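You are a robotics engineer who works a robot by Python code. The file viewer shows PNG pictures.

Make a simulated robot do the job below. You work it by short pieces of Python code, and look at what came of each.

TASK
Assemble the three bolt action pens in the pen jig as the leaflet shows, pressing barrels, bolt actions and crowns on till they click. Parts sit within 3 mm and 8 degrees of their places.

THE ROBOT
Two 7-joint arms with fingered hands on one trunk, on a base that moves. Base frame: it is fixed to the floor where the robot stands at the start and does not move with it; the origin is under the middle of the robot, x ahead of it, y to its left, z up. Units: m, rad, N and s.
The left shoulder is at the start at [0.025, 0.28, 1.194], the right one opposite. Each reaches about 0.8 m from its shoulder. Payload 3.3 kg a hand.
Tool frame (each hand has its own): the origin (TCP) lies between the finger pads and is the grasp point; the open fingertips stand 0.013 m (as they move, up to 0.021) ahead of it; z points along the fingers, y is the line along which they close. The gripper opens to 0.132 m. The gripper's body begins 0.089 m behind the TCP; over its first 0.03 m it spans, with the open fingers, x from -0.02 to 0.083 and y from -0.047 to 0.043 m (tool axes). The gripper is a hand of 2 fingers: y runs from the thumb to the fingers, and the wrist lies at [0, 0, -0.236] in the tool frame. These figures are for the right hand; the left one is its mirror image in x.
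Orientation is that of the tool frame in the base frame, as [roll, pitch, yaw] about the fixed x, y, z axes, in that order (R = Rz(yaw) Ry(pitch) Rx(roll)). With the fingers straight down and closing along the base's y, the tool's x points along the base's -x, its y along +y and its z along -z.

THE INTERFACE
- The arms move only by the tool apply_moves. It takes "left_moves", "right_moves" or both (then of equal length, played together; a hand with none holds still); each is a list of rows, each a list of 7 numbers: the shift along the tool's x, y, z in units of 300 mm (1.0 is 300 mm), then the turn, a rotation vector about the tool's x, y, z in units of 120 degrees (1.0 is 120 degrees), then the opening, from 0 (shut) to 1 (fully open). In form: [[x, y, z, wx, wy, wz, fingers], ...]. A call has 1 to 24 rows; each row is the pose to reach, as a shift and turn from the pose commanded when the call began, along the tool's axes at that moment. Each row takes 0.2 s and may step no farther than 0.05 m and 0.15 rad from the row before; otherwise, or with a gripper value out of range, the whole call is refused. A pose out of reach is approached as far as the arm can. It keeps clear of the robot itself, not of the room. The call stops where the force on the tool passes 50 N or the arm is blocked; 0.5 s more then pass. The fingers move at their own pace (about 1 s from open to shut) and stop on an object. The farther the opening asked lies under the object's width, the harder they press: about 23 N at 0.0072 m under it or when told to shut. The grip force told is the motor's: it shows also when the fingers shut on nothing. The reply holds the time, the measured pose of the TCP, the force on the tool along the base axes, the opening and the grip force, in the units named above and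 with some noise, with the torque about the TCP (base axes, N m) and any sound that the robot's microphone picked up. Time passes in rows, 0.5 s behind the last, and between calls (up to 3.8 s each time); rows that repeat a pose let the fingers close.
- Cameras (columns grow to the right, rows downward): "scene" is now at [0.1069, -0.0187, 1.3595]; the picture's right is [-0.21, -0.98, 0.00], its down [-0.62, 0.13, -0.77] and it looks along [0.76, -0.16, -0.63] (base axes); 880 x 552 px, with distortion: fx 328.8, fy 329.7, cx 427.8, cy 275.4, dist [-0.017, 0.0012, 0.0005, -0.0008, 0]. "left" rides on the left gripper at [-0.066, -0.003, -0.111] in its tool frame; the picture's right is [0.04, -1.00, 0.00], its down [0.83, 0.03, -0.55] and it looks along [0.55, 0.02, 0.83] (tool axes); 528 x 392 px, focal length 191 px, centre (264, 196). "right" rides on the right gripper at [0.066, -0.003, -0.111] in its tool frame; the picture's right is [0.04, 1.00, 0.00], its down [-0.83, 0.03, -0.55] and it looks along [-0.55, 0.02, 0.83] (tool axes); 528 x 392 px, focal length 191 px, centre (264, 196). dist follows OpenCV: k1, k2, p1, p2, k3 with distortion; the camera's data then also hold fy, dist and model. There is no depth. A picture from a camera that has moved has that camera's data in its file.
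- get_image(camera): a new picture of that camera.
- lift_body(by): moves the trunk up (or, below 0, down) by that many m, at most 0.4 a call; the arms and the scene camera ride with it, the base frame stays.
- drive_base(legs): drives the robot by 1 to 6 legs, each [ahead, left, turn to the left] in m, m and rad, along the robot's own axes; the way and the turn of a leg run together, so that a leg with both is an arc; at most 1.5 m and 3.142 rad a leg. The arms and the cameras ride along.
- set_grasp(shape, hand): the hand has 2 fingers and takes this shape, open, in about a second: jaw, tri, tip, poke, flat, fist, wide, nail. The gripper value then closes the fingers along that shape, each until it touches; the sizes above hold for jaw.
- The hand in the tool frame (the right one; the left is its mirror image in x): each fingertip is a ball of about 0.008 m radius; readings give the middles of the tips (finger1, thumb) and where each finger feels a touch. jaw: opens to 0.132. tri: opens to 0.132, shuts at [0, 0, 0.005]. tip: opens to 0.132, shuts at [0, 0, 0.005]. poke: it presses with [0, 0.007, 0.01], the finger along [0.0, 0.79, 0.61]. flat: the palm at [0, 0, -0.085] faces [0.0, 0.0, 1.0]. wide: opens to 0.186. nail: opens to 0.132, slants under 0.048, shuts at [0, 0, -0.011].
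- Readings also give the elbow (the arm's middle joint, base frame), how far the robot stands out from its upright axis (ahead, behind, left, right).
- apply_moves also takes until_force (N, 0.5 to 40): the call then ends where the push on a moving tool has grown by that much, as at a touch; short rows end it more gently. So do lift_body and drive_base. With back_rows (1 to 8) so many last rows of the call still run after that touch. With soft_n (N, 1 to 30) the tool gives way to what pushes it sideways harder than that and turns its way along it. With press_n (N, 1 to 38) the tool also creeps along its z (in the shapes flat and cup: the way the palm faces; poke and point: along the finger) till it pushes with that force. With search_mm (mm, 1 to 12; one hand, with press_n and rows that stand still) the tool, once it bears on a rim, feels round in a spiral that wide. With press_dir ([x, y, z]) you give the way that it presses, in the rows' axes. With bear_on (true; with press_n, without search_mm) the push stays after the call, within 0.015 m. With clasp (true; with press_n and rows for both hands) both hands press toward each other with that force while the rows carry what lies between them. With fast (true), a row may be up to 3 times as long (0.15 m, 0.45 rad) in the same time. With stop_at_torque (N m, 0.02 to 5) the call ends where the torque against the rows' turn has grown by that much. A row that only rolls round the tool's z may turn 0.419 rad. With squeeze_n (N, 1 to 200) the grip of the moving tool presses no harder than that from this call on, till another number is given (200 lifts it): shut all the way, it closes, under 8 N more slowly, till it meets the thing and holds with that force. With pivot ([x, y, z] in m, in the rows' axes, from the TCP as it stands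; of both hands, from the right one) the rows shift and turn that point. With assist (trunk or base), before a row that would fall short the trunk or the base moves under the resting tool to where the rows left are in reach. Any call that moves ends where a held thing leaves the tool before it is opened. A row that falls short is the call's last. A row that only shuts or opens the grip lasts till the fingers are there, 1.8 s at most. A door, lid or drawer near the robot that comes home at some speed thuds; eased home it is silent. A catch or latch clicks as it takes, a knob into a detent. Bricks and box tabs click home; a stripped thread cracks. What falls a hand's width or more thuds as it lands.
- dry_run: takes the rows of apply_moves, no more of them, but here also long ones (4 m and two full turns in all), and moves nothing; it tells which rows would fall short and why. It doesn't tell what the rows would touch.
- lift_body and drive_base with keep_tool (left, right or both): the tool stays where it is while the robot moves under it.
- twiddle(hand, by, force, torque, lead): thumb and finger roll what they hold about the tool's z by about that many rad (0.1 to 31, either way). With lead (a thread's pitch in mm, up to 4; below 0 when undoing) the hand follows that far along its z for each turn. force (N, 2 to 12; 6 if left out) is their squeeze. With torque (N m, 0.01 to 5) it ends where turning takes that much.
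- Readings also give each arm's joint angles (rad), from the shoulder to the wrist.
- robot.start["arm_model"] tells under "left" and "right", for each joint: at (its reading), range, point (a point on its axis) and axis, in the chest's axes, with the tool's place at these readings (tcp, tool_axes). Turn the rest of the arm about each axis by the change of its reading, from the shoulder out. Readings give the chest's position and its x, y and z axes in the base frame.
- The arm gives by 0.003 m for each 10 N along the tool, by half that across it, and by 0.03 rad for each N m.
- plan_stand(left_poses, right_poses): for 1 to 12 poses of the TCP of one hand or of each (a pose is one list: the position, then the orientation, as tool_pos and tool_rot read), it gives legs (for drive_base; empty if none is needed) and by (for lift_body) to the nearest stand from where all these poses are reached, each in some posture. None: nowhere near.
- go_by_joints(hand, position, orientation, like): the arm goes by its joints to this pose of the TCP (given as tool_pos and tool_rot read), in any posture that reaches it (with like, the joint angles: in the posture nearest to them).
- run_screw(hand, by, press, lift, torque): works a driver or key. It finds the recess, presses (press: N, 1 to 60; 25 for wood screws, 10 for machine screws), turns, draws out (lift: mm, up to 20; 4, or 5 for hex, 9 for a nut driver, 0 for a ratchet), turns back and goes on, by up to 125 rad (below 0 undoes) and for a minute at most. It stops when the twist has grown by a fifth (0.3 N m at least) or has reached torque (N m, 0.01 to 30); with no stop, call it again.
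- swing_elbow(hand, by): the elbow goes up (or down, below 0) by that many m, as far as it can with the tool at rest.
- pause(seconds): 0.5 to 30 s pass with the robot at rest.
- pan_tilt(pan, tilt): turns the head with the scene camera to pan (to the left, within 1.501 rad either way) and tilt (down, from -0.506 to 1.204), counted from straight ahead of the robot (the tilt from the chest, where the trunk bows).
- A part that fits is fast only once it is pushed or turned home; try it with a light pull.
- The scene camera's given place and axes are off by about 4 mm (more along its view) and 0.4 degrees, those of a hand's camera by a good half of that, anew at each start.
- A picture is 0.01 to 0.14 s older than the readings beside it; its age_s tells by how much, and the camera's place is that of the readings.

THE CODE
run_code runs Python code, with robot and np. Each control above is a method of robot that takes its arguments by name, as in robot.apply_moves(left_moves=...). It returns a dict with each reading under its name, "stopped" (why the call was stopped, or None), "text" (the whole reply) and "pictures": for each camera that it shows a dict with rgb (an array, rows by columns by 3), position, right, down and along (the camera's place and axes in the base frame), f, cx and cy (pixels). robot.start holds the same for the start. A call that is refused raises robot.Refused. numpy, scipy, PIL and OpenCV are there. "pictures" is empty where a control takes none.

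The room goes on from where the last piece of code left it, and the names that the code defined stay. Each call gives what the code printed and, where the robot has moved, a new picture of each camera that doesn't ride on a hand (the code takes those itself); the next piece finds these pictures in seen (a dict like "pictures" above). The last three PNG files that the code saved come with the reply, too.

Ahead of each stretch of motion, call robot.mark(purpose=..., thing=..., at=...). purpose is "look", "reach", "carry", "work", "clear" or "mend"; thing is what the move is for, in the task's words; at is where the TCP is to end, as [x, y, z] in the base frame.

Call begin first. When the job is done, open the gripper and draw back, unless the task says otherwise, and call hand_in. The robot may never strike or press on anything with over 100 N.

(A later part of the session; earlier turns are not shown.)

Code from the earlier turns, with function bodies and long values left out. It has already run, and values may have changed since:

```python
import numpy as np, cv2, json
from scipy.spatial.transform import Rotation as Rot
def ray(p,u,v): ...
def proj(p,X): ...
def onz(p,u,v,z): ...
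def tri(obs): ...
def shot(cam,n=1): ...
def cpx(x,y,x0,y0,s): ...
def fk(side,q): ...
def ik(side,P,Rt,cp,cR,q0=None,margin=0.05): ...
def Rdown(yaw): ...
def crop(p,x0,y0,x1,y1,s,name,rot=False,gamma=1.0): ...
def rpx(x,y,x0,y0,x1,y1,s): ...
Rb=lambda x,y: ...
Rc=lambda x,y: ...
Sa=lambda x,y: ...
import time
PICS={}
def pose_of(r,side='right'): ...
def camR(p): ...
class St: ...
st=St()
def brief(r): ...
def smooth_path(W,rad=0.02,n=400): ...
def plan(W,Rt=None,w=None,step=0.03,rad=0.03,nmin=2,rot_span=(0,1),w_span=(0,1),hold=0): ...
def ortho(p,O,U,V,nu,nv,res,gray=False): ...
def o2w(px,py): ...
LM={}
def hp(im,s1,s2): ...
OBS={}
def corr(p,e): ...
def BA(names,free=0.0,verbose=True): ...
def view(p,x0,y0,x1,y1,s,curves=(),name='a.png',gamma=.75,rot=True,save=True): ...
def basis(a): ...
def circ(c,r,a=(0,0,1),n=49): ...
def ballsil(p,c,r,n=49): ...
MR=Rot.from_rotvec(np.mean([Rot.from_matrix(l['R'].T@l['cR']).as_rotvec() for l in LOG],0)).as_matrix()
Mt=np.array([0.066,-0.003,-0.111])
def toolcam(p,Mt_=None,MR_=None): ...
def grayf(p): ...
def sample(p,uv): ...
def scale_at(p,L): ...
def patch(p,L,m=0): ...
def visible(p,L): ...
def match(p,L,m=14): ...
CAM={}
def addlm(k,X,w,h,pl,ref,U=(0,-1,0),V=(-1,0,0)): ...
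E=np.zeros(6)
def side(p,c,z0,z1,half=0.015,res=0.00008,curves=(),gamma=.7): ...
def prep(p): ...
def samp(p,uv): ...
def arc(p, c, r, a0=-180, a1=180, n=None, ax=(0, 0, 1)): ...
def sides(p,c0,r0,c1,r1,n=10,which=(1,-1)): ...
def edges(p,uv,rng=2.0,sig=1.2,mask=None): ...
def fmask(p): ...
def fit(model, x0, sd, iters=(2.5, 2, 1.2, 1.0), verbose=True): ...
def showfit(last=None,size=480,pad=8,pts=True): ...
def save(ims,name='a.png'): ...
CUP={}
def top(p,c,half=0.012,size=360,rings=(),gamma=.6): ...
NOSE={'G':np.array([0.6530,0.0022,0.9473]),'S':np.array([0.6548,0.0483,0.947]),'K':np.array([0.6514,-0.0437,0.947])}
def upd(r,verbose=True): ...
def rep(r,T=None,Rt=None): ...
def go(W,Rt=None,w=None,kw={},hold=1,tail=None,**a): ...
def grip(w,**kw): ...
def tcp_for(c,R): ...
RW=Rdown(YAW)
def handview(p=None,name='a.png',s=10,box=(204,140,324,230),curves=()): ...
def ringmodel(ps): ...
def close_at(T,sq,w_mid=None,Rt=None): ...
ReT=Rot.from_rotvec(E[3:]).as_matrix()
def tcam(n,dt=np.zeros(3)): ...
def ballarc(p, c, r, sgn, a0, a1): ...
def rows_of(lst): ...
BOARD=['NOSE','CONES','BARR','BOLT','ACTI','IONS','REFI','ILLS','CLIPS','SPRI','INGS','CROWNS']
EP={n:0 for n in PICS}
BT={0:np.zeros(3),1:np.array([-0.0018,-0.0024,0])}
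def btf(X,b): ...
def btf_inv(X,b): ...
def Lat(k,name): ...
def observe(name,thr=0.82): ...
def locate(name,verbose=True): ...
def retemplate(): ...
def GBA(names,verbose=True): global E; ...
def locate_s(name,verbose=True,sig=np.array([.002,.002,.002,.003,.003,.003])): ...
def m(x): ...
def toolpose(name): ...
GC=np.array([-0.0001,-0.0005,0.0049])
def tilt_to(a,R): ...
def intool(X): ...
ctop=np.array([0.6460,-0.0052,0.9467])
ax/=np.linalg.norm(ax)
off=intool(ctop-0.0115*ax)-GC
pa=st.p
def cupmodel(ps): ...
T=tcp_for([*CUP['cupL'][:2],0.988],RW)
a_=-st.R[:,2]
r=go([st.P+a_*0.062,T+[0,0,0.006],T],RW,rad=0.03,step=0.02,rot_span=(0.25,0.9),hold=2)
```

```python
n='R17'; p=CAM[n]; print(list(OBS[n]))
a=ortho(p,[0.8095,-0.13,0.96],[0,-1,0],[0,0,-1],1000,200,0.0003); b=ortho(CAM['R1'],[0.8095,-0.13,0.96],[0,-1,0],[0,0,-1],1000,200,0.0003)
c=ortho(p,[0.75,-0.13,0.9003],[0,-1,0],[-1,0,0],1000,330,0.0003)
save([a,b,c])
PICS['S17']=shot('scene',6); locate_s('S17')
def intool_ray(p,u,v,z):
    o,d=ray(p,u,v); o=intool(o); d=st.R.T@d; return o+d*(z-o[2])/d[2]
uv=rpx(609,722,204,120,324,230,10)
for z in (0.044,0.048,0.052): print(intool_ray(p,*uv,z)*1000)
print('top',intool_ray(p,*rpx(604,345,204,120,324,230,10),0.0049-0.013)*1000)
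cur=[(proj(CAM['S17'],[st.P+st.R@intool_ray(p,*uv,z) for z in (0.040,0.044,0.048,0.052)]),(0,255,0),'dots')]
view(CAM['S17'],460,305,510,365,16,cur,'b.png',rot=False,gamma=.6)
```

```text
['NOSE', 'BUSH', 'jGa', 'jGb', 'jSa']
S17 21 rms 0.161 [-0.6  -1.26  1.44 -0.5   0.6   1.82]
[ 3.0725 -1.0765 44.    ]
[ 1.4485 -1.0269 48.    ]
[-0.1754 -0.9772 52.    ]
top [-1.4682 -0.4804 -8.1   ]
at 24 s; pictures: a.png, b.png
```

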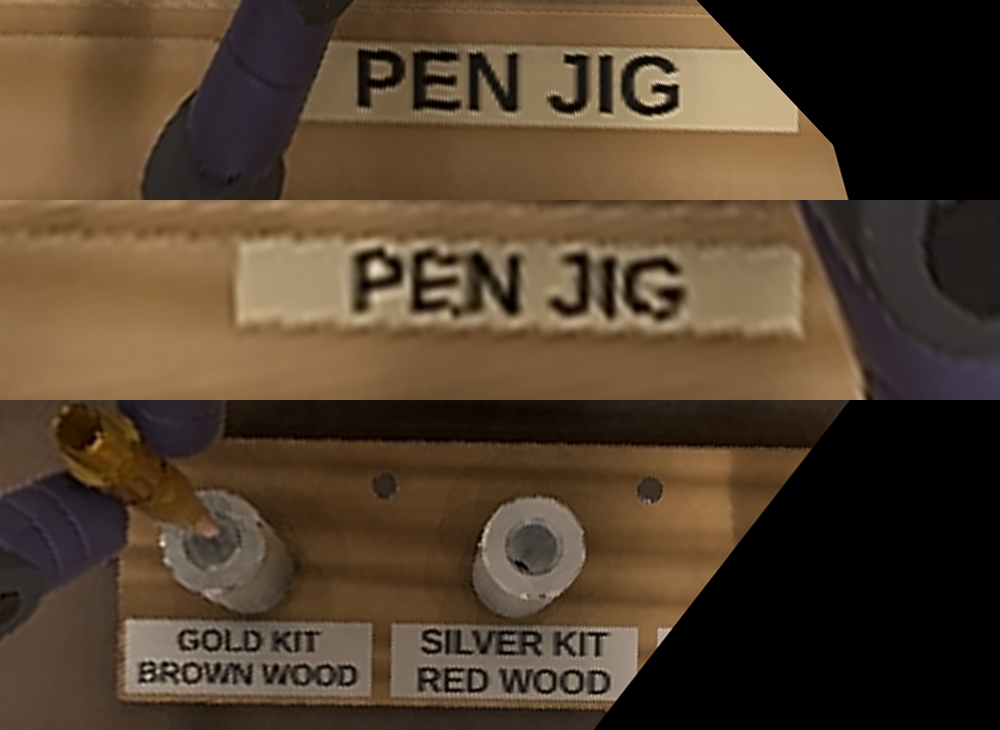

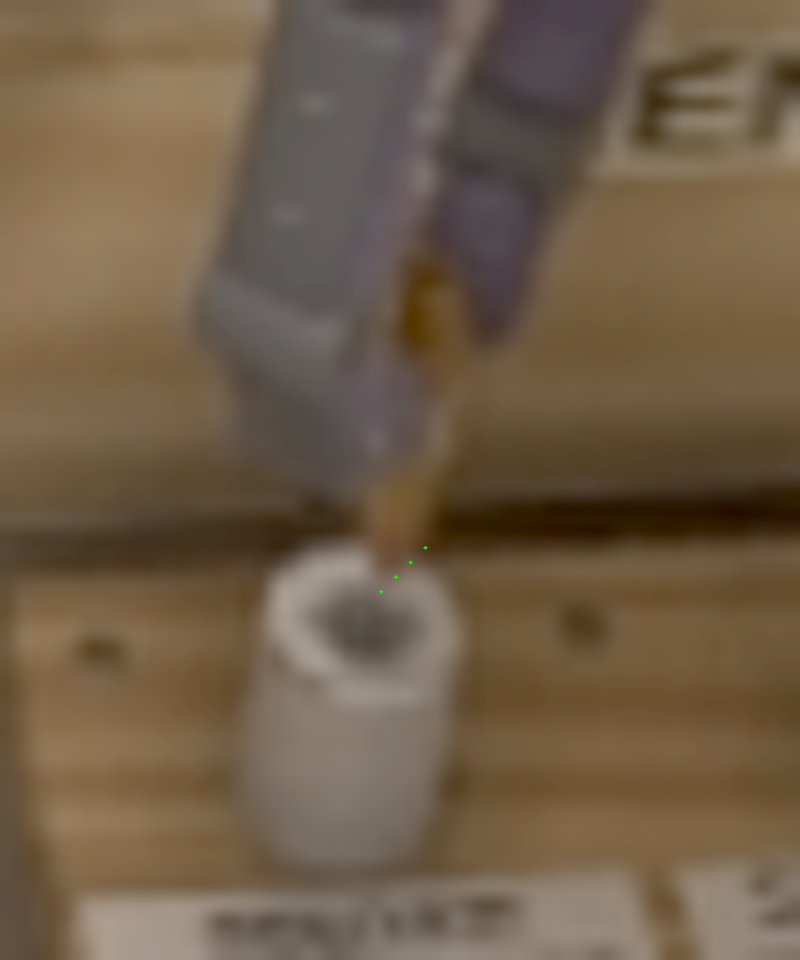

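```python
Ur=np.array([-0.016,-1,0]); Ur/=np.linalg.norm(Ur)
for k,px in (('PE',410),('EN',465),('JI',580),('IG',640)):
    addlm(k,[0.8095-0.016*((px-500)*0.0003),-0.13-(px-499.5)*0.0003,0.96-(83-99.5)*0.0003],0.034,0.024,2,'R17',U=Ur,V=(0,0,-1))
for k,(px,py) in (('scr2',(385,86)),('scr3',(650,90))):
    addlm(k,[0.75-(py-164.5)*0.0003,-0.13-(px-499.5)*0.0003,0.9003],0.014,0.014,3,'R17')
NAMES=['R1','R2','R3','R4','R11','R13','R14','R17']
def gauge_fix(X_old):
    pass
for n in NAMES: observe(n,0.78)
print({n:[k for k in OBS[n] if LM[k]['pl']>1] for n in NAMES})
old={k:L['X'].copy() for k,L in LM.items()}
GBA(NAMES)
print('map shift',np.mean([LM[k]['X']-old[k] for k in old if LM[k]['pl']==1],0)*1000,{k:(LM[k]['X']*1000).round(1) for k in LM if LM[k]['pl']>1})
for k,ns in (('cupL',['R1','R2','R4','R11','R13','R14']),('cupM',['R1','R2','R4','R13','R17']),('cupR',['R1','R2','R3'])):
    CUP[k]=fit(cupmodel([CAM[n] for n in ns]),CUP[k],[.003,.003,.003,.002])
st.P,st.R=toolpose('R17'); st.p=CAM['R17']; print(st.P)
```

```text
{'R1': ['PE', 'EN', 'JI', 'IG', 'scr2', 'scr3'], 'R2': ['PE', 'EN', 'JI', 'IG', 'scr2', 'scr3'], 'R3': [], 'R4': ['scr2'], 'R11': ['scr2'], 'R13': ['scr2'], 'R14': ['scr2'], 'R17': ['PE', 'EN', 'JI', 'IG', 'scr2', 'scr3']}
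E [ 0.12  0.06 -0.16 -1.98  3.51 -1.27] rms 0.043 z0 0.89068 z1 0.90048 dsd [0.45 0.58 0.84 0.52 0.73 0.98] BT {0: array([0., 0., 0.]), 1: array([-1.76, -2.47,  0.5 ])}
map shift [0.1575 0.8335 0.1324] {'PE': array([ 813.5, -101.7,  960.6]), 'EN': array([ 812.8, -118.8,  961.3]), 'JI': array([ 812.5, -154.4,  961.2]), 'IG': array([ 812.3, -173.1,  961.1]), 'scr2': array([773.8, -94.5, 899.9]), 'scr3': array([ 772.9, -174.5,  899.9])}
fit [748.23 -53.92 935.5   12.94] sd [0.07 0.02 0.09 0.03] n 264 med|r| 0.1
fit [ 747.4  -133.78  935.3    12.96] sd [0.05 0.04 0.11 0.03] n 199 med|r| 0.11
fit [ 746.54 -213.64  935.54   12.93] sd [0.12 0.13 0.2  0.07] n 113 med|r| 0.1
[ 0.7485 -0.0551  0.9934]
at 24 s; pictures: none, as the robot has not moved
```

```python
GCcam=(MR@ReT).T@(np.array([-0.0001,-0.0005,0.0049])-Mt)
GC=Mt+MR@Rot.from_rotvec(E[3:]).as_matrix()@GCcam; print(GC*1000)
def upright(a_tool,R):
    # tool rotation near R that makes the held part's axis (a_tool, pointing up the part) vertical
    a=R@np.array(a_tool,float); a/=np.linalg.norm(a); v=np.cross(a,[0,0,1.]); n=np.linalg.norm(v)
    return Rot.from_rotvec(v/max(n,1e-9)*np.arcsin(n)).as_matrix()@R
def rows_to(poses,w=None):
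    w=st.w if w is None else w
    return [[float(v) for v in list(st.R.T@(np.array(P)-st.P)/0.3)+list(Rot.from_matrix(st.R.T@R).as_rotvec()/(2*np.pi/3))+[w/0.132]] for P,R in poses]
def slerp(R0,R1,t): return R0@Rot.from_rotvec(Rot.from_matrix(R0.T@R1).as_rotvec()*t).as_matrix()
def lower(T,Rt,zs,nalign=2,**kw):
    # T: x,y of the TCP; zs: heights of the rows; sideways shift and turn are finished after nalign rows
    poses=[]
    for i,z in enumerate(zs):
        t=min(1,(i+1)/nalign); poses.append((np.r_[st.P[:2]+(np.array(T[:2])-st.P[:2])*t,z],slerp(st.R,Rt,t)))
    r=robot.apply_moves(right_moves=rows_to(poses),**kw); upd(r); rep(r,poses[-1][0],Rt); return r
p=st.p
tip=intool_ray(p,*rpx(609,722,204,120,324,230,10),0.048); tp=intool_ray(p,*rpx(604,345,204,120,324,230,10),-0.0081)
Ri=upright(tp-tip,RW); T=np.r_[CUP['cupL'][:2],0]-Ri@tip; print(tip,tp,T)
z0=st.P[2]
r=lower(T,Ri,[z0-.002,z0-.005,z0-.009,z0-.014,z0-.019,z0-.024,z0-.028,z0-.031]+list(np.arange(z0-.033,0.947,-0.0012)),until_force=2)
handview(box=(204,120,324,230))
```

```text
[ 0.0105 -0.3296  4.9592]
[ 0.0014 -0.0009  0.048 ] [-0.0015 -0.0003 -0.0081] [ 0.7473 -0.0545  0.048 ]
R18 landmarks 7 rms px 0.192 d [ 0.46 -0.37 -1.53  0.31 -0.94  1.04]
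R18 t=27.9 lm=7 P=[747.49 -54.39 951.51] err=[0.23 0.11 4.26] rerr=[ 2.1  2.3 -3.2]
   read-vis=[-0.3 -0.7 -1.7] F=[0.1, -0.7, -0.2] w=0.0092 g=3.9 tips=[[-0.0002, 0.0119, 0.0053], [-0.0004, -0.0131, 0.0039]]
   right_touch [[-0.0005, 0.0058, 0.0057], [0.0008, -0.0061, 0.0036]]
   stopped in row 19 (right hand): the force on the tool changed by as much as was asked; the commanded pose now lies on the row's line, as far along as the tool got
at 28 s; pictures: scene, a.png
```

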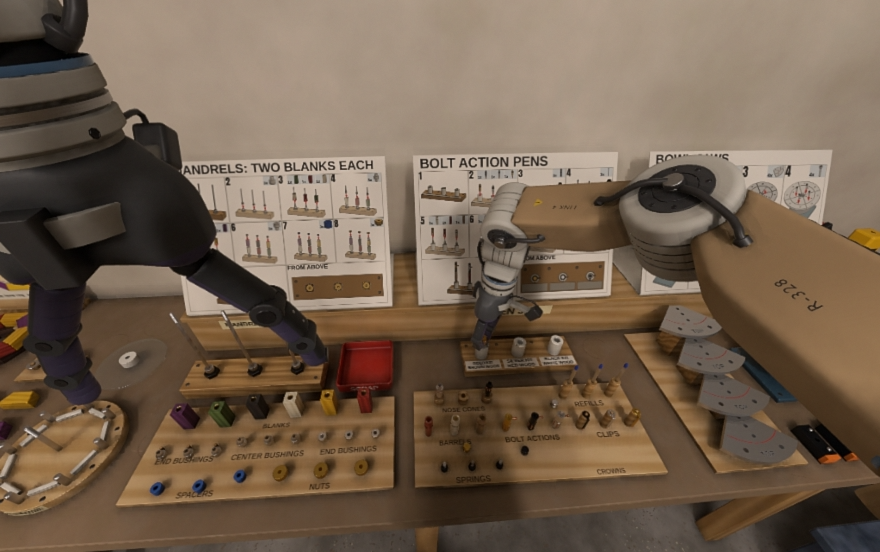

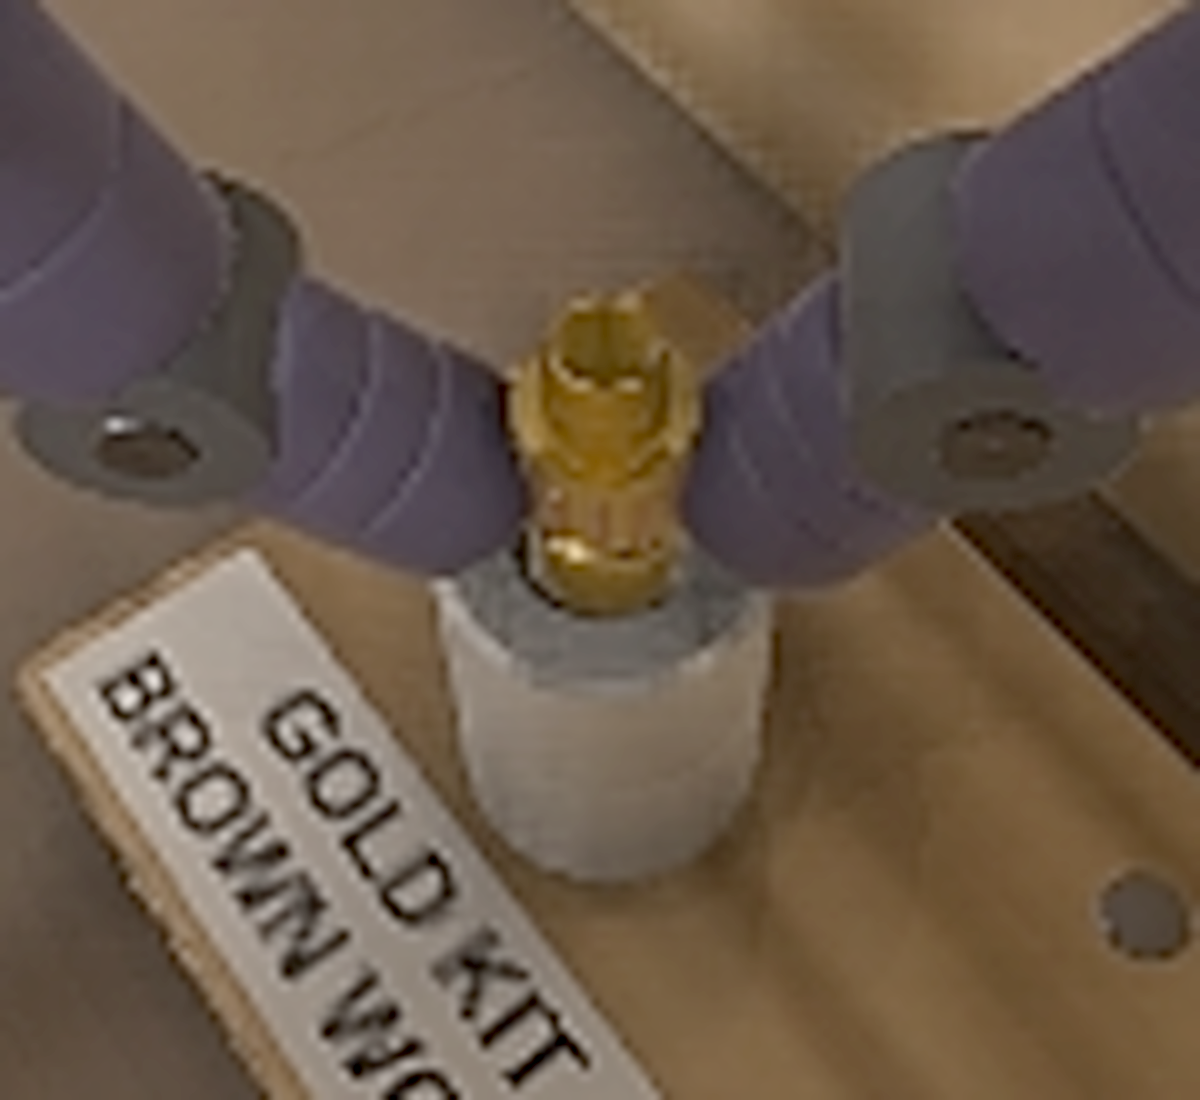

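```python
NAMES+=['R18']
for it in range(2):
    for n in NAMES: observe(n,0.8)
    GBA(NAMES)
def refresh():
    global GC
    GC=Mt+MR@Rot.from_rotvec(E[3:]).as_matrix()@GCcam; st.P,st.R=toolpose(st.name); st.p=CAM[st.name]
refresh(); print(GC,st.P)
def fitcups():
  for k,ns in (('cupL',['R1','R2','R4','R11','R13','R14']),('cupM',['R1','R2','R4','R13','R17','R18']),('cupR',['R1','R2','R3'])):
    CUP[k]=fit(cupmodel([CAM[n] for n in ns]),CUP[k],[.003,.003,.003,.002])
fitcups()
def bring(ns):
    def m(x): return [(CAM[n],arc(CAM[n],btf(x[:3],BT[EP[n]]),x[3],-180,170,30)) for n in ns]
    return m
ims=[]
for k,ns in (('G',['R3','R4','R11']),('S',['R3','R4','R11','R13','R17']),('K',['R3','R4','R11','R14','R17'])):
    x=fit(bring(ns),np.r_[NOSE[k]+[0,0.0006,0.0005],0.0032],[.001,.001,.002,.0002],iters=(2,1.5,1,1)); NOSE[k]=x[:3]; ims.append(showfit(size=260))
save(ims)
```

```text
E [ 0.06  0.1  -0.13 -1.88  4.62 -2.2 ] rms 0.049 z0 0.89025 z1 0.90004 dsd [0.47 0.54 0.88 0.58 0.7  1.05] BT {0: array([0., 0., 0.]), 1: array([-1.75, -2.48,  0.49])}
E [ 0.06  0.07 -0.07 -1.92  4.71 -2.36] rms 0.049 z0 0.89015 z1 0.89995 dsd [0.47 0.53 0.88 0.55 0.71 1.04] BT {0: array([0., 0., 0.]), 1: array([-1.75, -2.49,  0.5 ])}
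[ 0.     -0.0002  0.005 ] [ 0.7479 -0.0541  0.9514]
fit [748.18 -53.52 935.35  12.94] sd [0.07 0.02 0.09 0.03] n 264 med|r| 0.1
fit [ 747.74 -133.4   934.98   12.98] sd [0.05 0.03 0.11 0.02] n 244 med|r| 0.11
fit [ 746.87 -213.14  935.36   12.92] sd [0.12 0.13 0.2  0.07] n 112 med|r| 0.1
fit [652.45   3.65 946.68   3.18] sd [0.09 0.1  0.23 0.03] n 90 med|r| 0.18
fit [653.91  49.74 947.05   3.13] sd [0.05 0.08 0.11 0.03] n 148 med|r| 0.2
fit [650.98 -42.44 947.28   3.48] sd [0.04 0.03 0.08 0.02] n 146 med|r| 0.21
at 28 s; pictures: a.png
```

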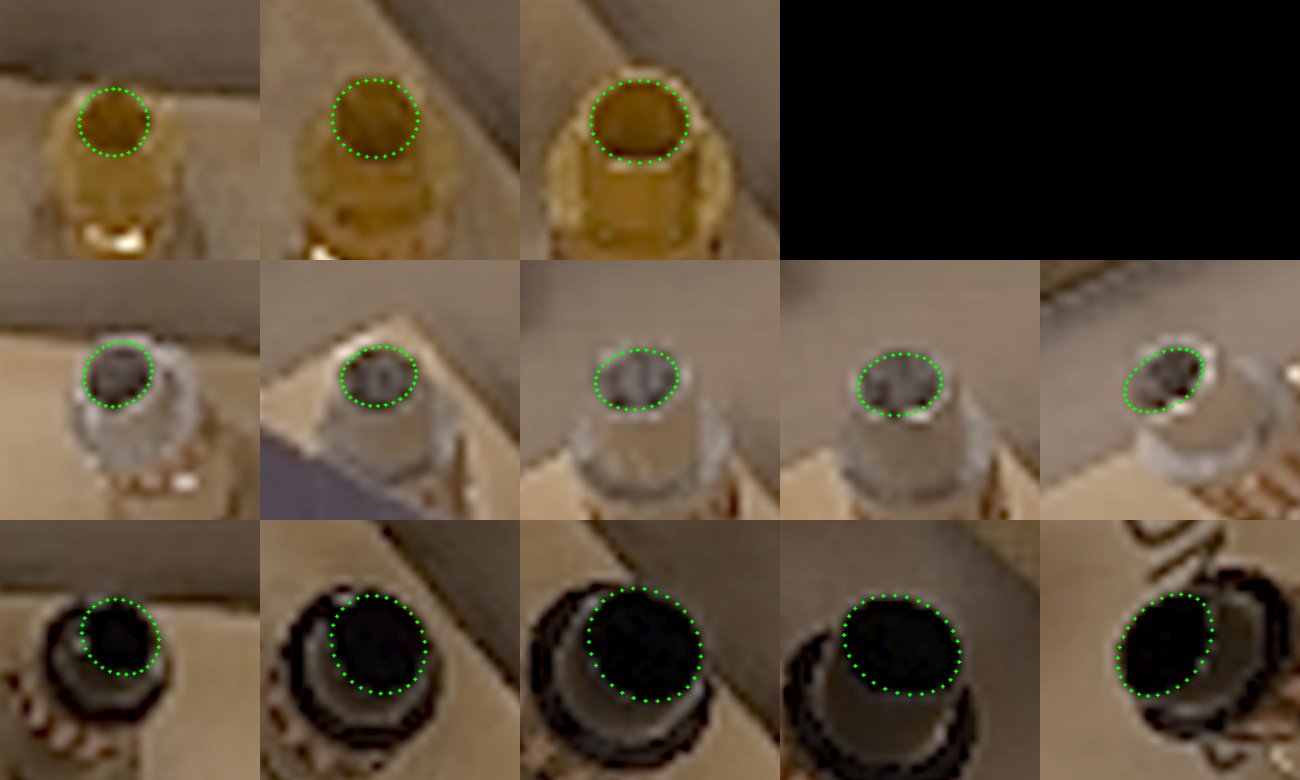

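```python
def leave_and_go(w_open,W,Rt=None,w=None,pre=2,**a):
    # open in place, then the path; one call
    st.w=w_open
    rows,w1=plan(W,Rt,w,hold=a.pop('hold',2),**a)
    rows=[[0.,0.,0.,0.,0.,0.,w_open/0.132]]*(1)+rows
    assert len(rows)<=24,len(rows)
    r=robot.apply_moves(right_moves=rows); st.w=w1; upd(r); rep(r,np.array(W[-1]),Rt); return r
def mark(p,t,at): robot.mark(purpose=p,thing=t,at=[round(float(v),4) for v in at])
def onb(X): return btf(X,BT[st.ep])
mark('clear','gold nose cone',st.P+[0,0,0.03])
r=leave_and_go(0.022,[st.P+[0,0,0.012]],RW,hold=0,nmin=2,step=0.01)
handview(box=(204,120,324,230))
x=fit(ringmodel([st.p]),np.r_[CUP['cupL'][:2],0.9595,0.0032],[.0003,.0003,.003,.0002],iters=(2.5,1.5,1,1))
```

```text
R19 t=29.6 lm=9 P=[748.1  -53.7  962.52] err=[ 0.17  0.44 -0.87] rerr=[ 6.9 -7.6 -1.3]
   read-vis=[-0.3 -0.8 -0.7] F=[-0.1, -0.2, -0.2] w=0.0215 g=0.1 tips=[[-0.0001, 0.0187, 0.0066], [-0.0001, -0.0198, 0.0045]]
fit [748.4  -53.72 957.14   3.09] sd [0.25 0.32 0.7  0.05] n 30 med|r| 0.12
at 30 s; pictures: scene, a.png
```

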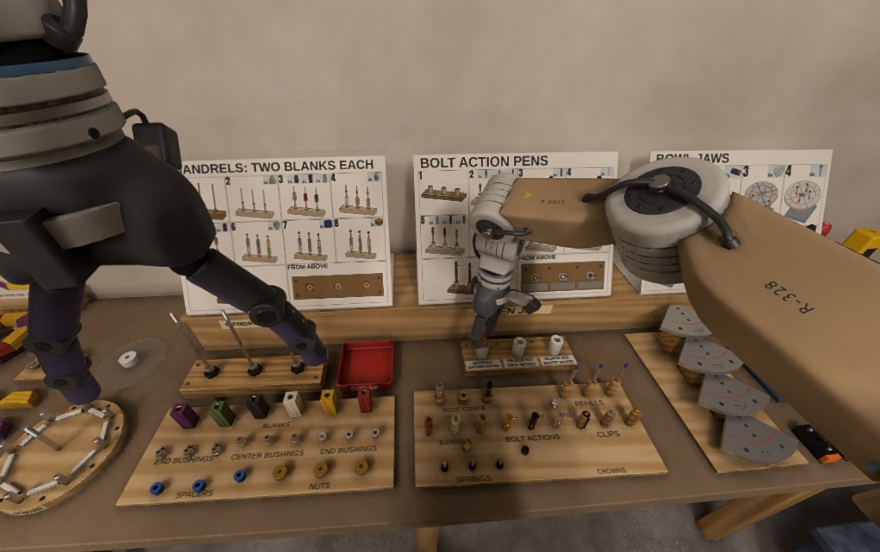

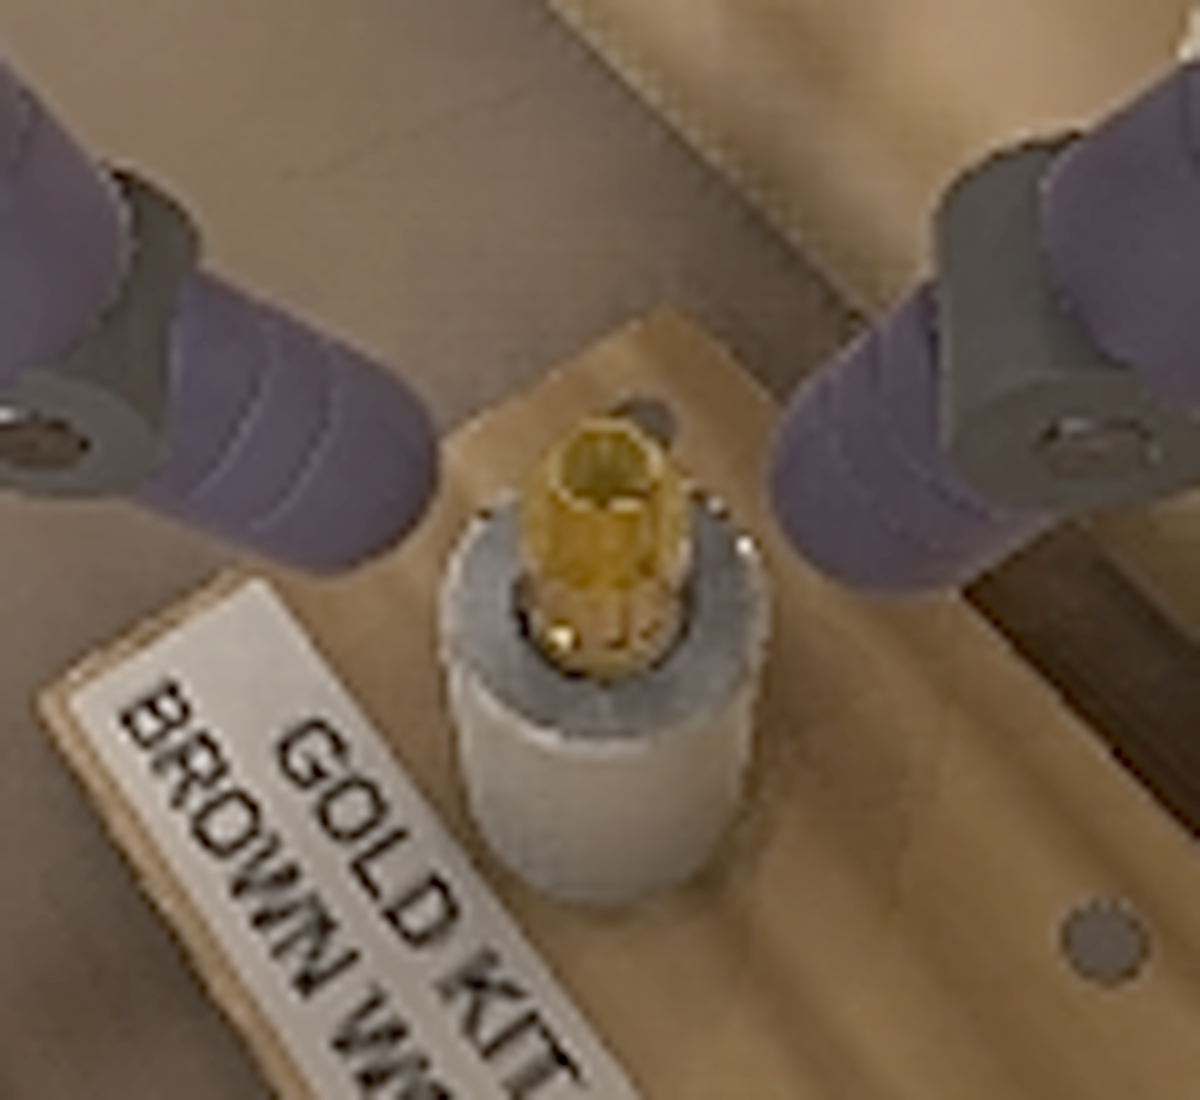

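```python
NAMES+=['R19']
def approach(c,Rt,w,name,zclear,**a):
    T=tcp_for(c,Rt); mark('reach',name,T)
    W=[np.r_[st.P[:2],max(zclear,st.P[2]+0.002)],np.r_[T[:2],zclear],T]
    return go(W,Rt,w,hold=2,rad=a.pop('rad',0.025),step=a.pop('step',0.025),**a)
c=onb(NOSE['S'])-[0,0,0.012]
r=approach(c,RW,0.022,'silver nose cone',0.992)
print('offset (tool)',(intool(c)-GC)*1000)
x=fit(ringmodel([st.p]),np.r_[onb(NOSE['S']),0.0032],[.001,.001,.0001,.0002],iters=(1.5,1,1)); print((x[:3]-onb(NOSE['S']))*1000)
handview(curves=[(c_[1],(0,255,0),'dots') for c_ in fit.last],s=8)
```

```text
R20 t=32.7 lm=8 P=[651.    47.68 942.2 ] err=[-0.96  0.26  2.18] rerr=[-1.5  3.6  1. ]
   read-vis=[-0.7 -0.5 -1.3] F=[-0.6, -0.6, -0.2] w=0.0215 g=0.0 tips=[[-0.0001, 0.0187, 0.0066], [-0.0001, -0.0198, 0.0045]]
   right_mean force [0.09, -0.09, -0.08]
offset (tool) [-0.4444 -0.9122  2.1777]
fit [652.08  47.28 947.05   3.17] sd [0.07 0.08 0.1  0.04] n 30 med|r| 0.1
[ 0.0044 -0.007  -0.0002]
at 33 s; pictures: scene, a.png
```

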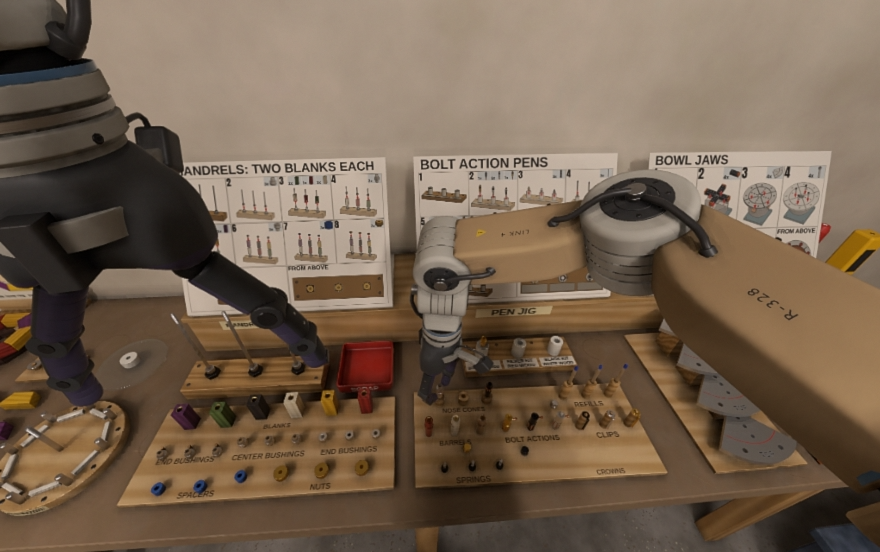

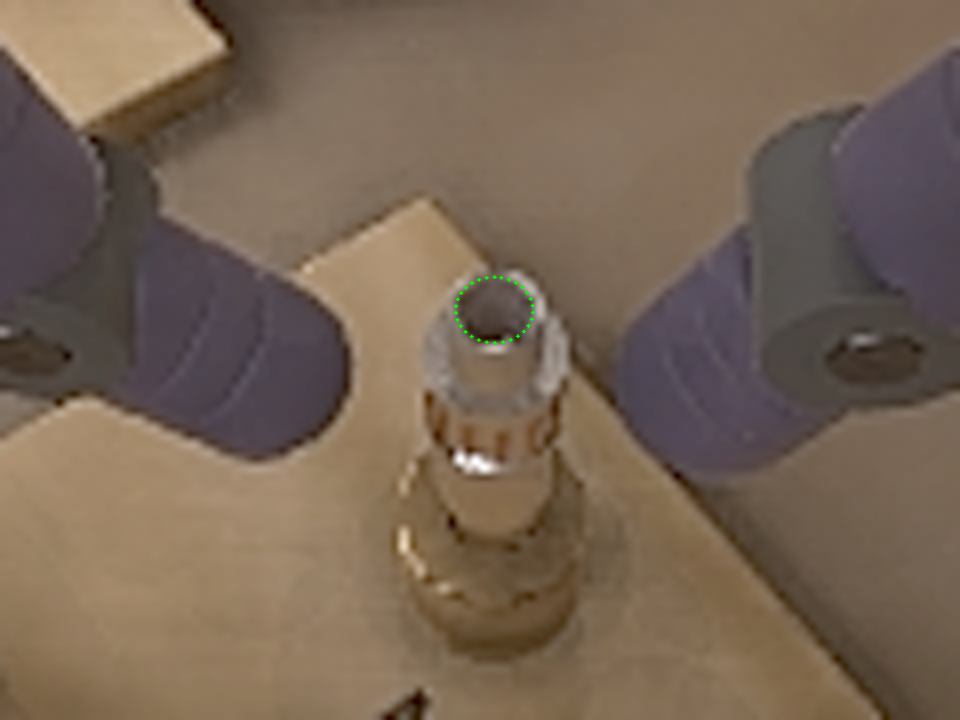

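```python
NAMES+=['R20']
r=close_at(tcp_for(c,st.R),4)
handview(s=8)
```

```text
R21 t=34.2 lm=8 P=[651.34  46.88 939.9 ] err=[-0.64 -0.55 -0.12] rerr=[ 0.9 -0.9 -0.2]
   read-vis=[-0.9 -1.6 -1.5] F=[0.2, 0.8, 0.1] w=0.0051 g=4.0 tips=[[-0.0005, 0.0132, 0.0066], [-0.0003, -0.0125, 0.0054]]
   right_mean force [-0.02, -0.21, 0.02]
   right_touch [[-0.0009, 0.0072, 0.0063], [0.0006, -0.0052, 0.0046]]
at 34 s; pictures: scene, a.png
```

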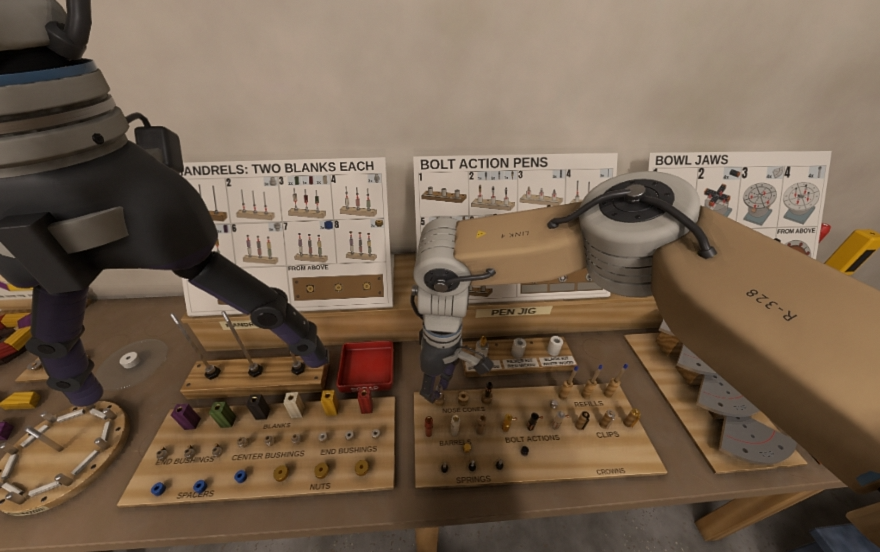

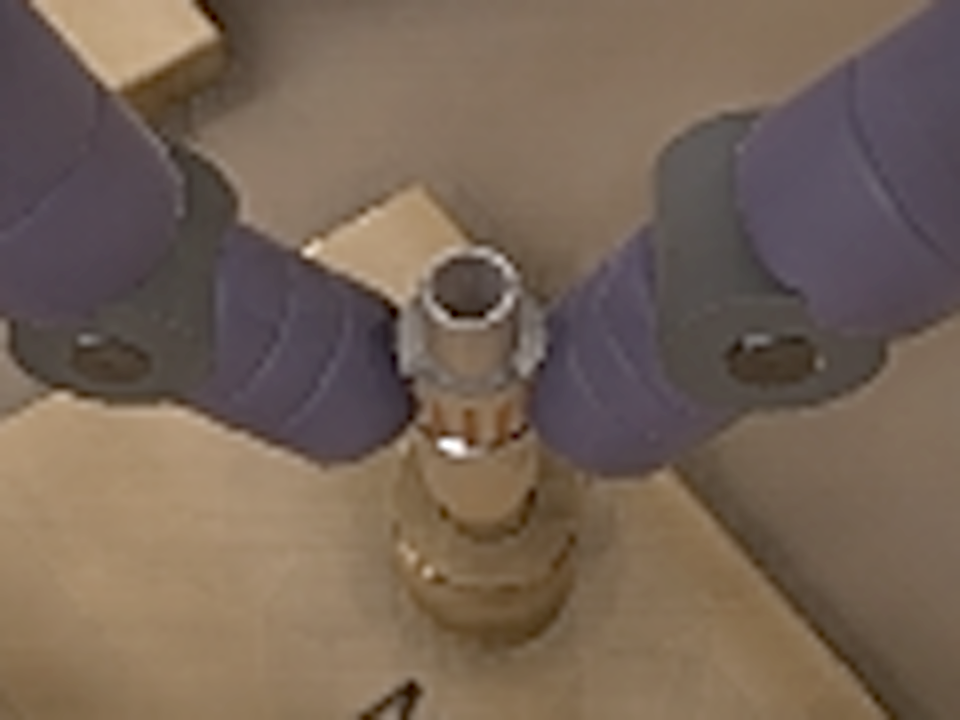

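```python
def carry(c,Rt,name,zclear,final_z,**a):
    T=tcp_for(c,Rt); mark('carry',name,np.r_[T[:2],final_z])
    W=[np.r_[st.P[:2],zclear],np.r_[T[:2],zclear],T]
    return go(W,Rt,hold=2,rad=a.pop('rad',0.025),step=a.pop('step',0.025),**a)
r=carry([*CUP['cupM'][:2],0.986],RW,'silver nose cone',1.006,0.95)
handview(box=(204,120,324,230),s=10)
```

```text
R22 landmarks 10 rms px 0.194 d [-0.29  0.86  0.57 -0.83 -1.45  2.81]
R22 t=38.1 lm=10 P=[ 749.64 -133.43  990.63] err=[ 2.03 -0.16 -0.33] rerr=[-6.3 -1.6 -0.2]
   read-vis=[-1.3  0.3 -1.6] F=[-0.3, 1.0, -0.4] w=0.0051 g=4.3 tips=[[-0.0005, 0.0132, 0.0066], [-0.0007, -0.0116, 0.0054]]
   right_mean force [0.35, 0.19, -0.22]
   right_touch [[-0.001, 0.0075, 0.0057], [0.0009, -0.0051, 0.0051]]
at 38 s; pictures: scene, a.png
```

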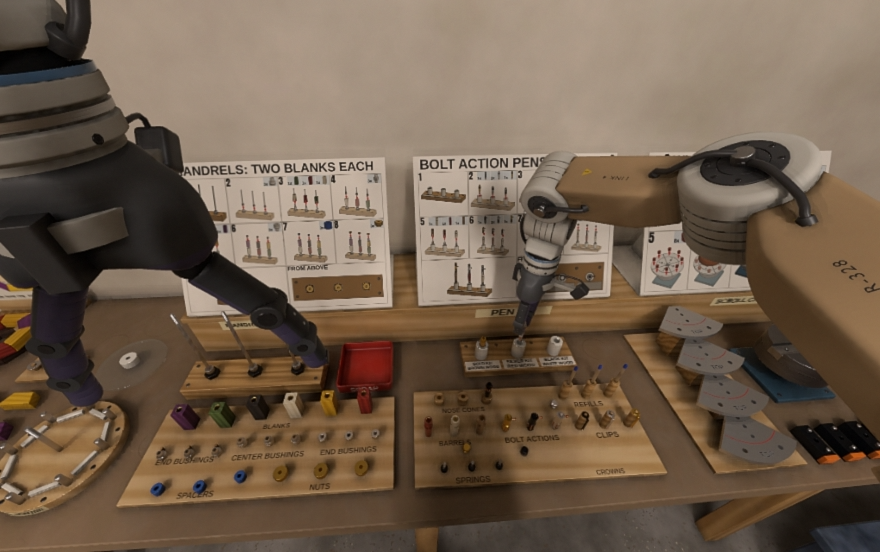

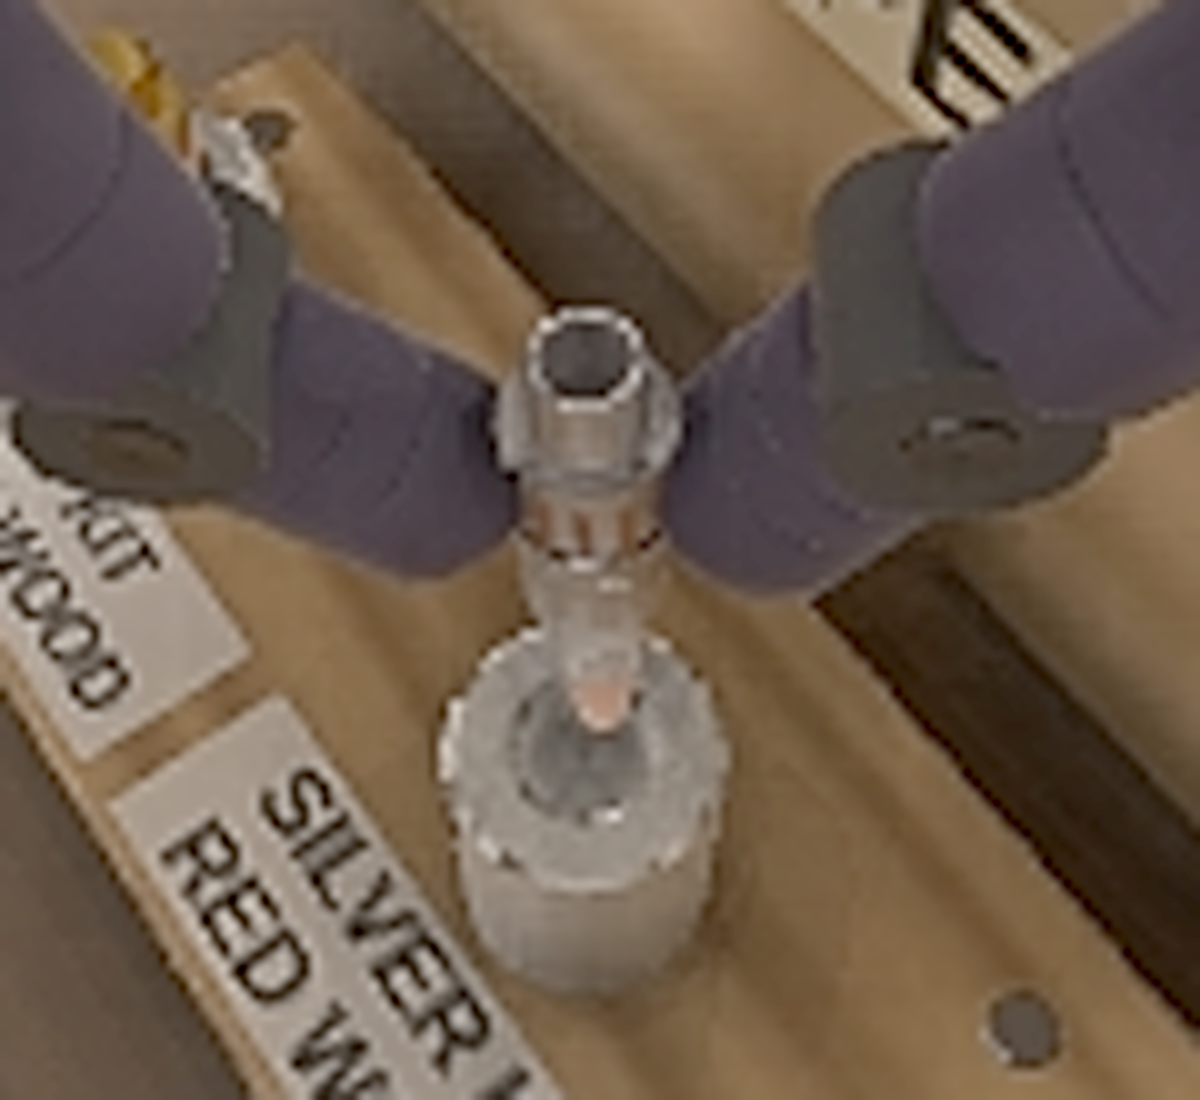

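```python
def remap(new=(),it=2):
    for n in new:
        if n not in NAMES: NAMES.append(n)
    old={k:L['X'].copy() for k,L in LM.items()}
    for i in range(it):
        for n in NAMES: observe(n,0.8)
        GBA(NAMES,verbose=(i==it-1))
    print('map shift jig',(np.mean([LM[k]['X']-old[k] for k in old if LM[k]['pl']==1],0)*1000).round(2),'board',(np.mean([LM[k]['X']-old[k] for k in BOARD],0)*1000).round(2))
    refresh()
t0=time.time(); remap(['R22']); fitcups(); print(time.time()-t0)
def resid(n):
    return {k:(proj(CAM[n],Lat(k,n)['X'])[0]-uv).round(2).tolist() for k,uv in OBS[n].items()}
print(resid('R22'))
p=st.p
tip=intool_ray(p,*rpx(604,714,204,120,324,230,10),0.049); tp=intool_ray(p,*rpx(586,360,204,120,324,230,10),-0.0071)
Ri=upright(tp-tip,RW); T=np.r_[CUP['cupM'][:2],0]-Ri@tip; print(tip,tp,T)
z0=st.P[2]
r=lower(T,Ri,[z0-.002,z0-.005,z0-.009,z0-.014,z0-.019,z0-.024,z0-.028,z0-.031,z0-.034]+list(np.arange(z0-.036,0.949,-0.0012)),until_force=2)
handview(box=(204,120,324,230),s=8)
```

```text
E [ 0.02 -0.05 -0.14 -2.27  3.43 -0.86] rms 0.052 z0 0.89032 z1 0.9001 dsd [0.44 0.57 0.83 0.62 0.81 1.21] BT {0: array([0., 0., 0.]), 1: array([-1.76, -2.48,  0.46])}
map shift jig [-0.16 -0.31  0.15] board [-0.17 -0.03  0.17]
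fit [748.26 -53.9  935.43  12.95] sd [0.07 0.02 0.09 0.03] n 264 med|r| 0.1
fit [ 747.57 -133.81  935.13   12.98] sd [0.05 0.03 0.11 0.02] n 243 med|r| 0.11
fit [ 746.57 -213.61  935.41   12.93] sd [0.12 0.13 0.2  0.07] n 113 med|r| 0.1
12.46125864982605
{'BOLT': [-0.01, 0.02], 'BUSH': [0.15, -0.07], 'HINGS': [-0.15, 0.09], 'jGb': [0.03, -0.03], 'jSa': [0.01, 0.01], 'jSb': [0.02, 0.06], 'jKa': [-0.04, -0.01], 'PE': [-0.01, -0.03], 'JI': [-0.01, 0.05], 'IG': [-0.02, 0.0], 'scr3': [0.06, -0.11]}
[ 0.0002 -0.0004  0.049 ] [-0.001   0.0008 -0.0071] [ 0.7476 -0.1349  0.049 ]
R23 t=41.7 lm=6 P=[ 746.75 -134.78  951.92] err=[-0.82  0.09  1.98] rerr=[-0.6  2.7  0.1]
   read-vis=[-0.9 -0.6 -0.8] F=[1.7, 0.2, -0.5] w=0.0047 g=4.6 tips=[[-0.0002, 0.0127, 0.0053], [-0.0003, -0.0122, 0.0048]]
   right_touch [[-0.0002, 0.0062, 0.006], [0.0001, -0.0042, 0.006]]
   stopped in row 14 (right hand): the force on the tool changed by as much as was asked; the commanded pose now lies on the row's line, as far along as the tool got
at 42 s; pictures: scene, a.png
```

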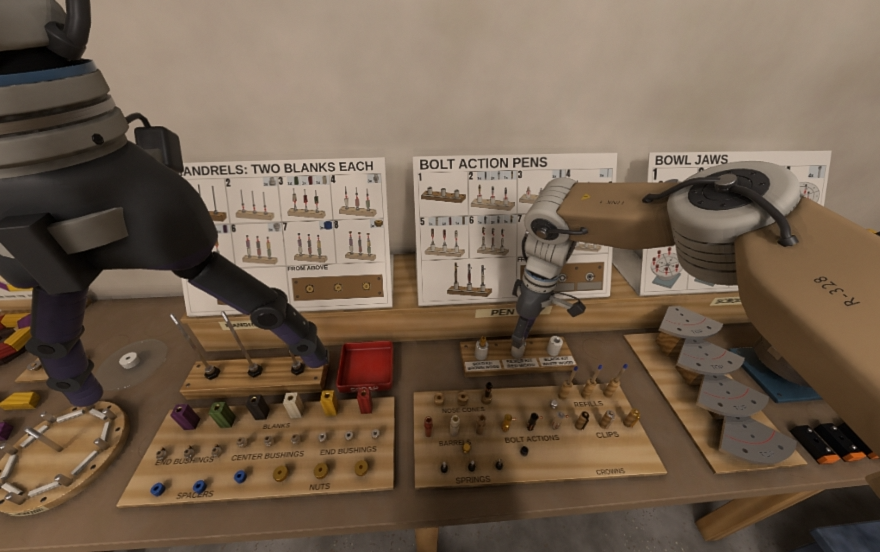

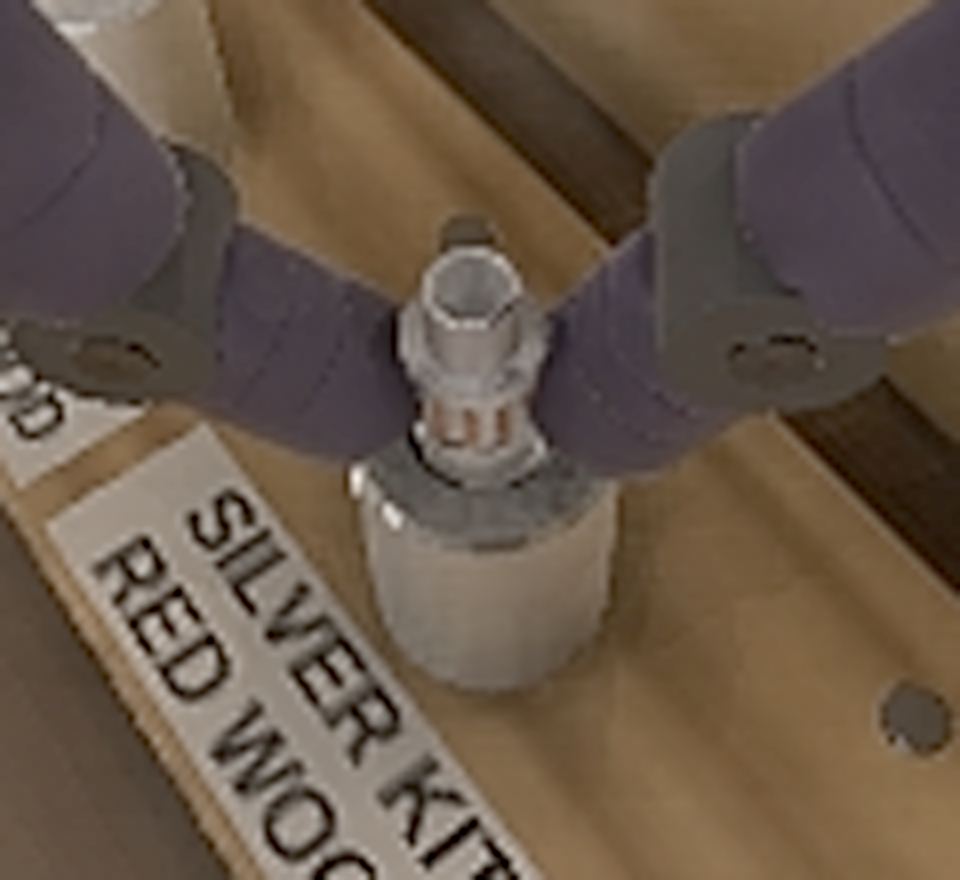

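```python
def leave_to(w_open,c,Rt,w,name,zclear,prev,**a):
    T=tcp_for(c,Rt); mark('clear',prev,st.P+[0,0,0.012])
    r=leave_and_go(w_open,[st.P+[0,0,0.012]],Rt if a.pop('rot_first',False) else None,hold=0,nmin=2,step=0.01); st.after=st.name
    return approach(c,Rt,w,name,zclear,**a)
x=fit(bring(['R3','R4','R11','R14','R17']),np.r_[NOSE['K'],0.0034],[.001,.001,.002,.0002],iters=(1.5,1,1)); NOSE['K']=x[:3]
c=onb(NOSE['K'])-[0,0,0.012]
r=leave_to(0.022,c,RW,0.022,'black nose cone',0.985,'silver nose cone')
print('offset (tool)',(intool(c)-GC)*1000)
x=fit(ringmodel([CAM[st.after]]),np.r_[CUP['cupM'][:2],0.9575,0.0032],[.0003,.0003,.003,.0002],iters=(2.5,1.5,1,1)); a=showfit(size=400,pad=18)
x=fit(ringmodel([st.p]),np.r_[onb(NOSE['K']),0.0034],[.001,.001,.0001,.0002],iters=(1.5,1,1)); print((x[:3]-onb(NOSE['K']))*1000)
save(np.hstack([a,showfit(size=400,pad=25)]))
```

```text
fit [650.94 -42.63 947.37   3.49] sd [0.03 0.03 0.07 0.02] n 147 med|r| 0.21
R24 t=43.4 lm=6 P=[ 746.31 -134.41  963.26] err=[-0.45  0.38 -0.65]
   read-vis=[-0.4  0.3 -0.8] F=[-0.4, 1.0, -0.2] w=0.0226 g=0.0 tips=[[-0.0003, 0.0186, 0.0046], [-0.0003, -0.0189, 0.0047]]
R25 landmarks 12 rms px 0.136 d [-0.54  0.34 -0.36 -0.25  0.87 -1.25]
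R25 t=46.4 lm=12 P=[648.52 -44.24 941.55] err=[-0.35  0.64  1.23] rerr=[1.9 0.8 0.1]
   read-vis=[-1.1 -2.  -0.9] F=[1.1, -0.1, -0.2] w=0.0226 g=0.2 tips=[[-0.0003, 0.0186, 0.0046], [-0.0003, -0.0189, 0.0047]]
   right_mean force [-0.14, -0.01, 0.16]
offset (tool) [ 0.2702 -0.6877  1.23  ]
fit [ 747.23 -133.65  957.82    3.48] sd [0.25 0.33 0.68 0.06] n 30 med|r| 0.19
fit [648.95 -45.4  947.37   3.65] sd [0.07 0.08 0.1  0.04] n 30 med|r| 0.13
[-0.1945 -0.3238 -0.001 ]
at 46 s; pictures: scene, a.png
```

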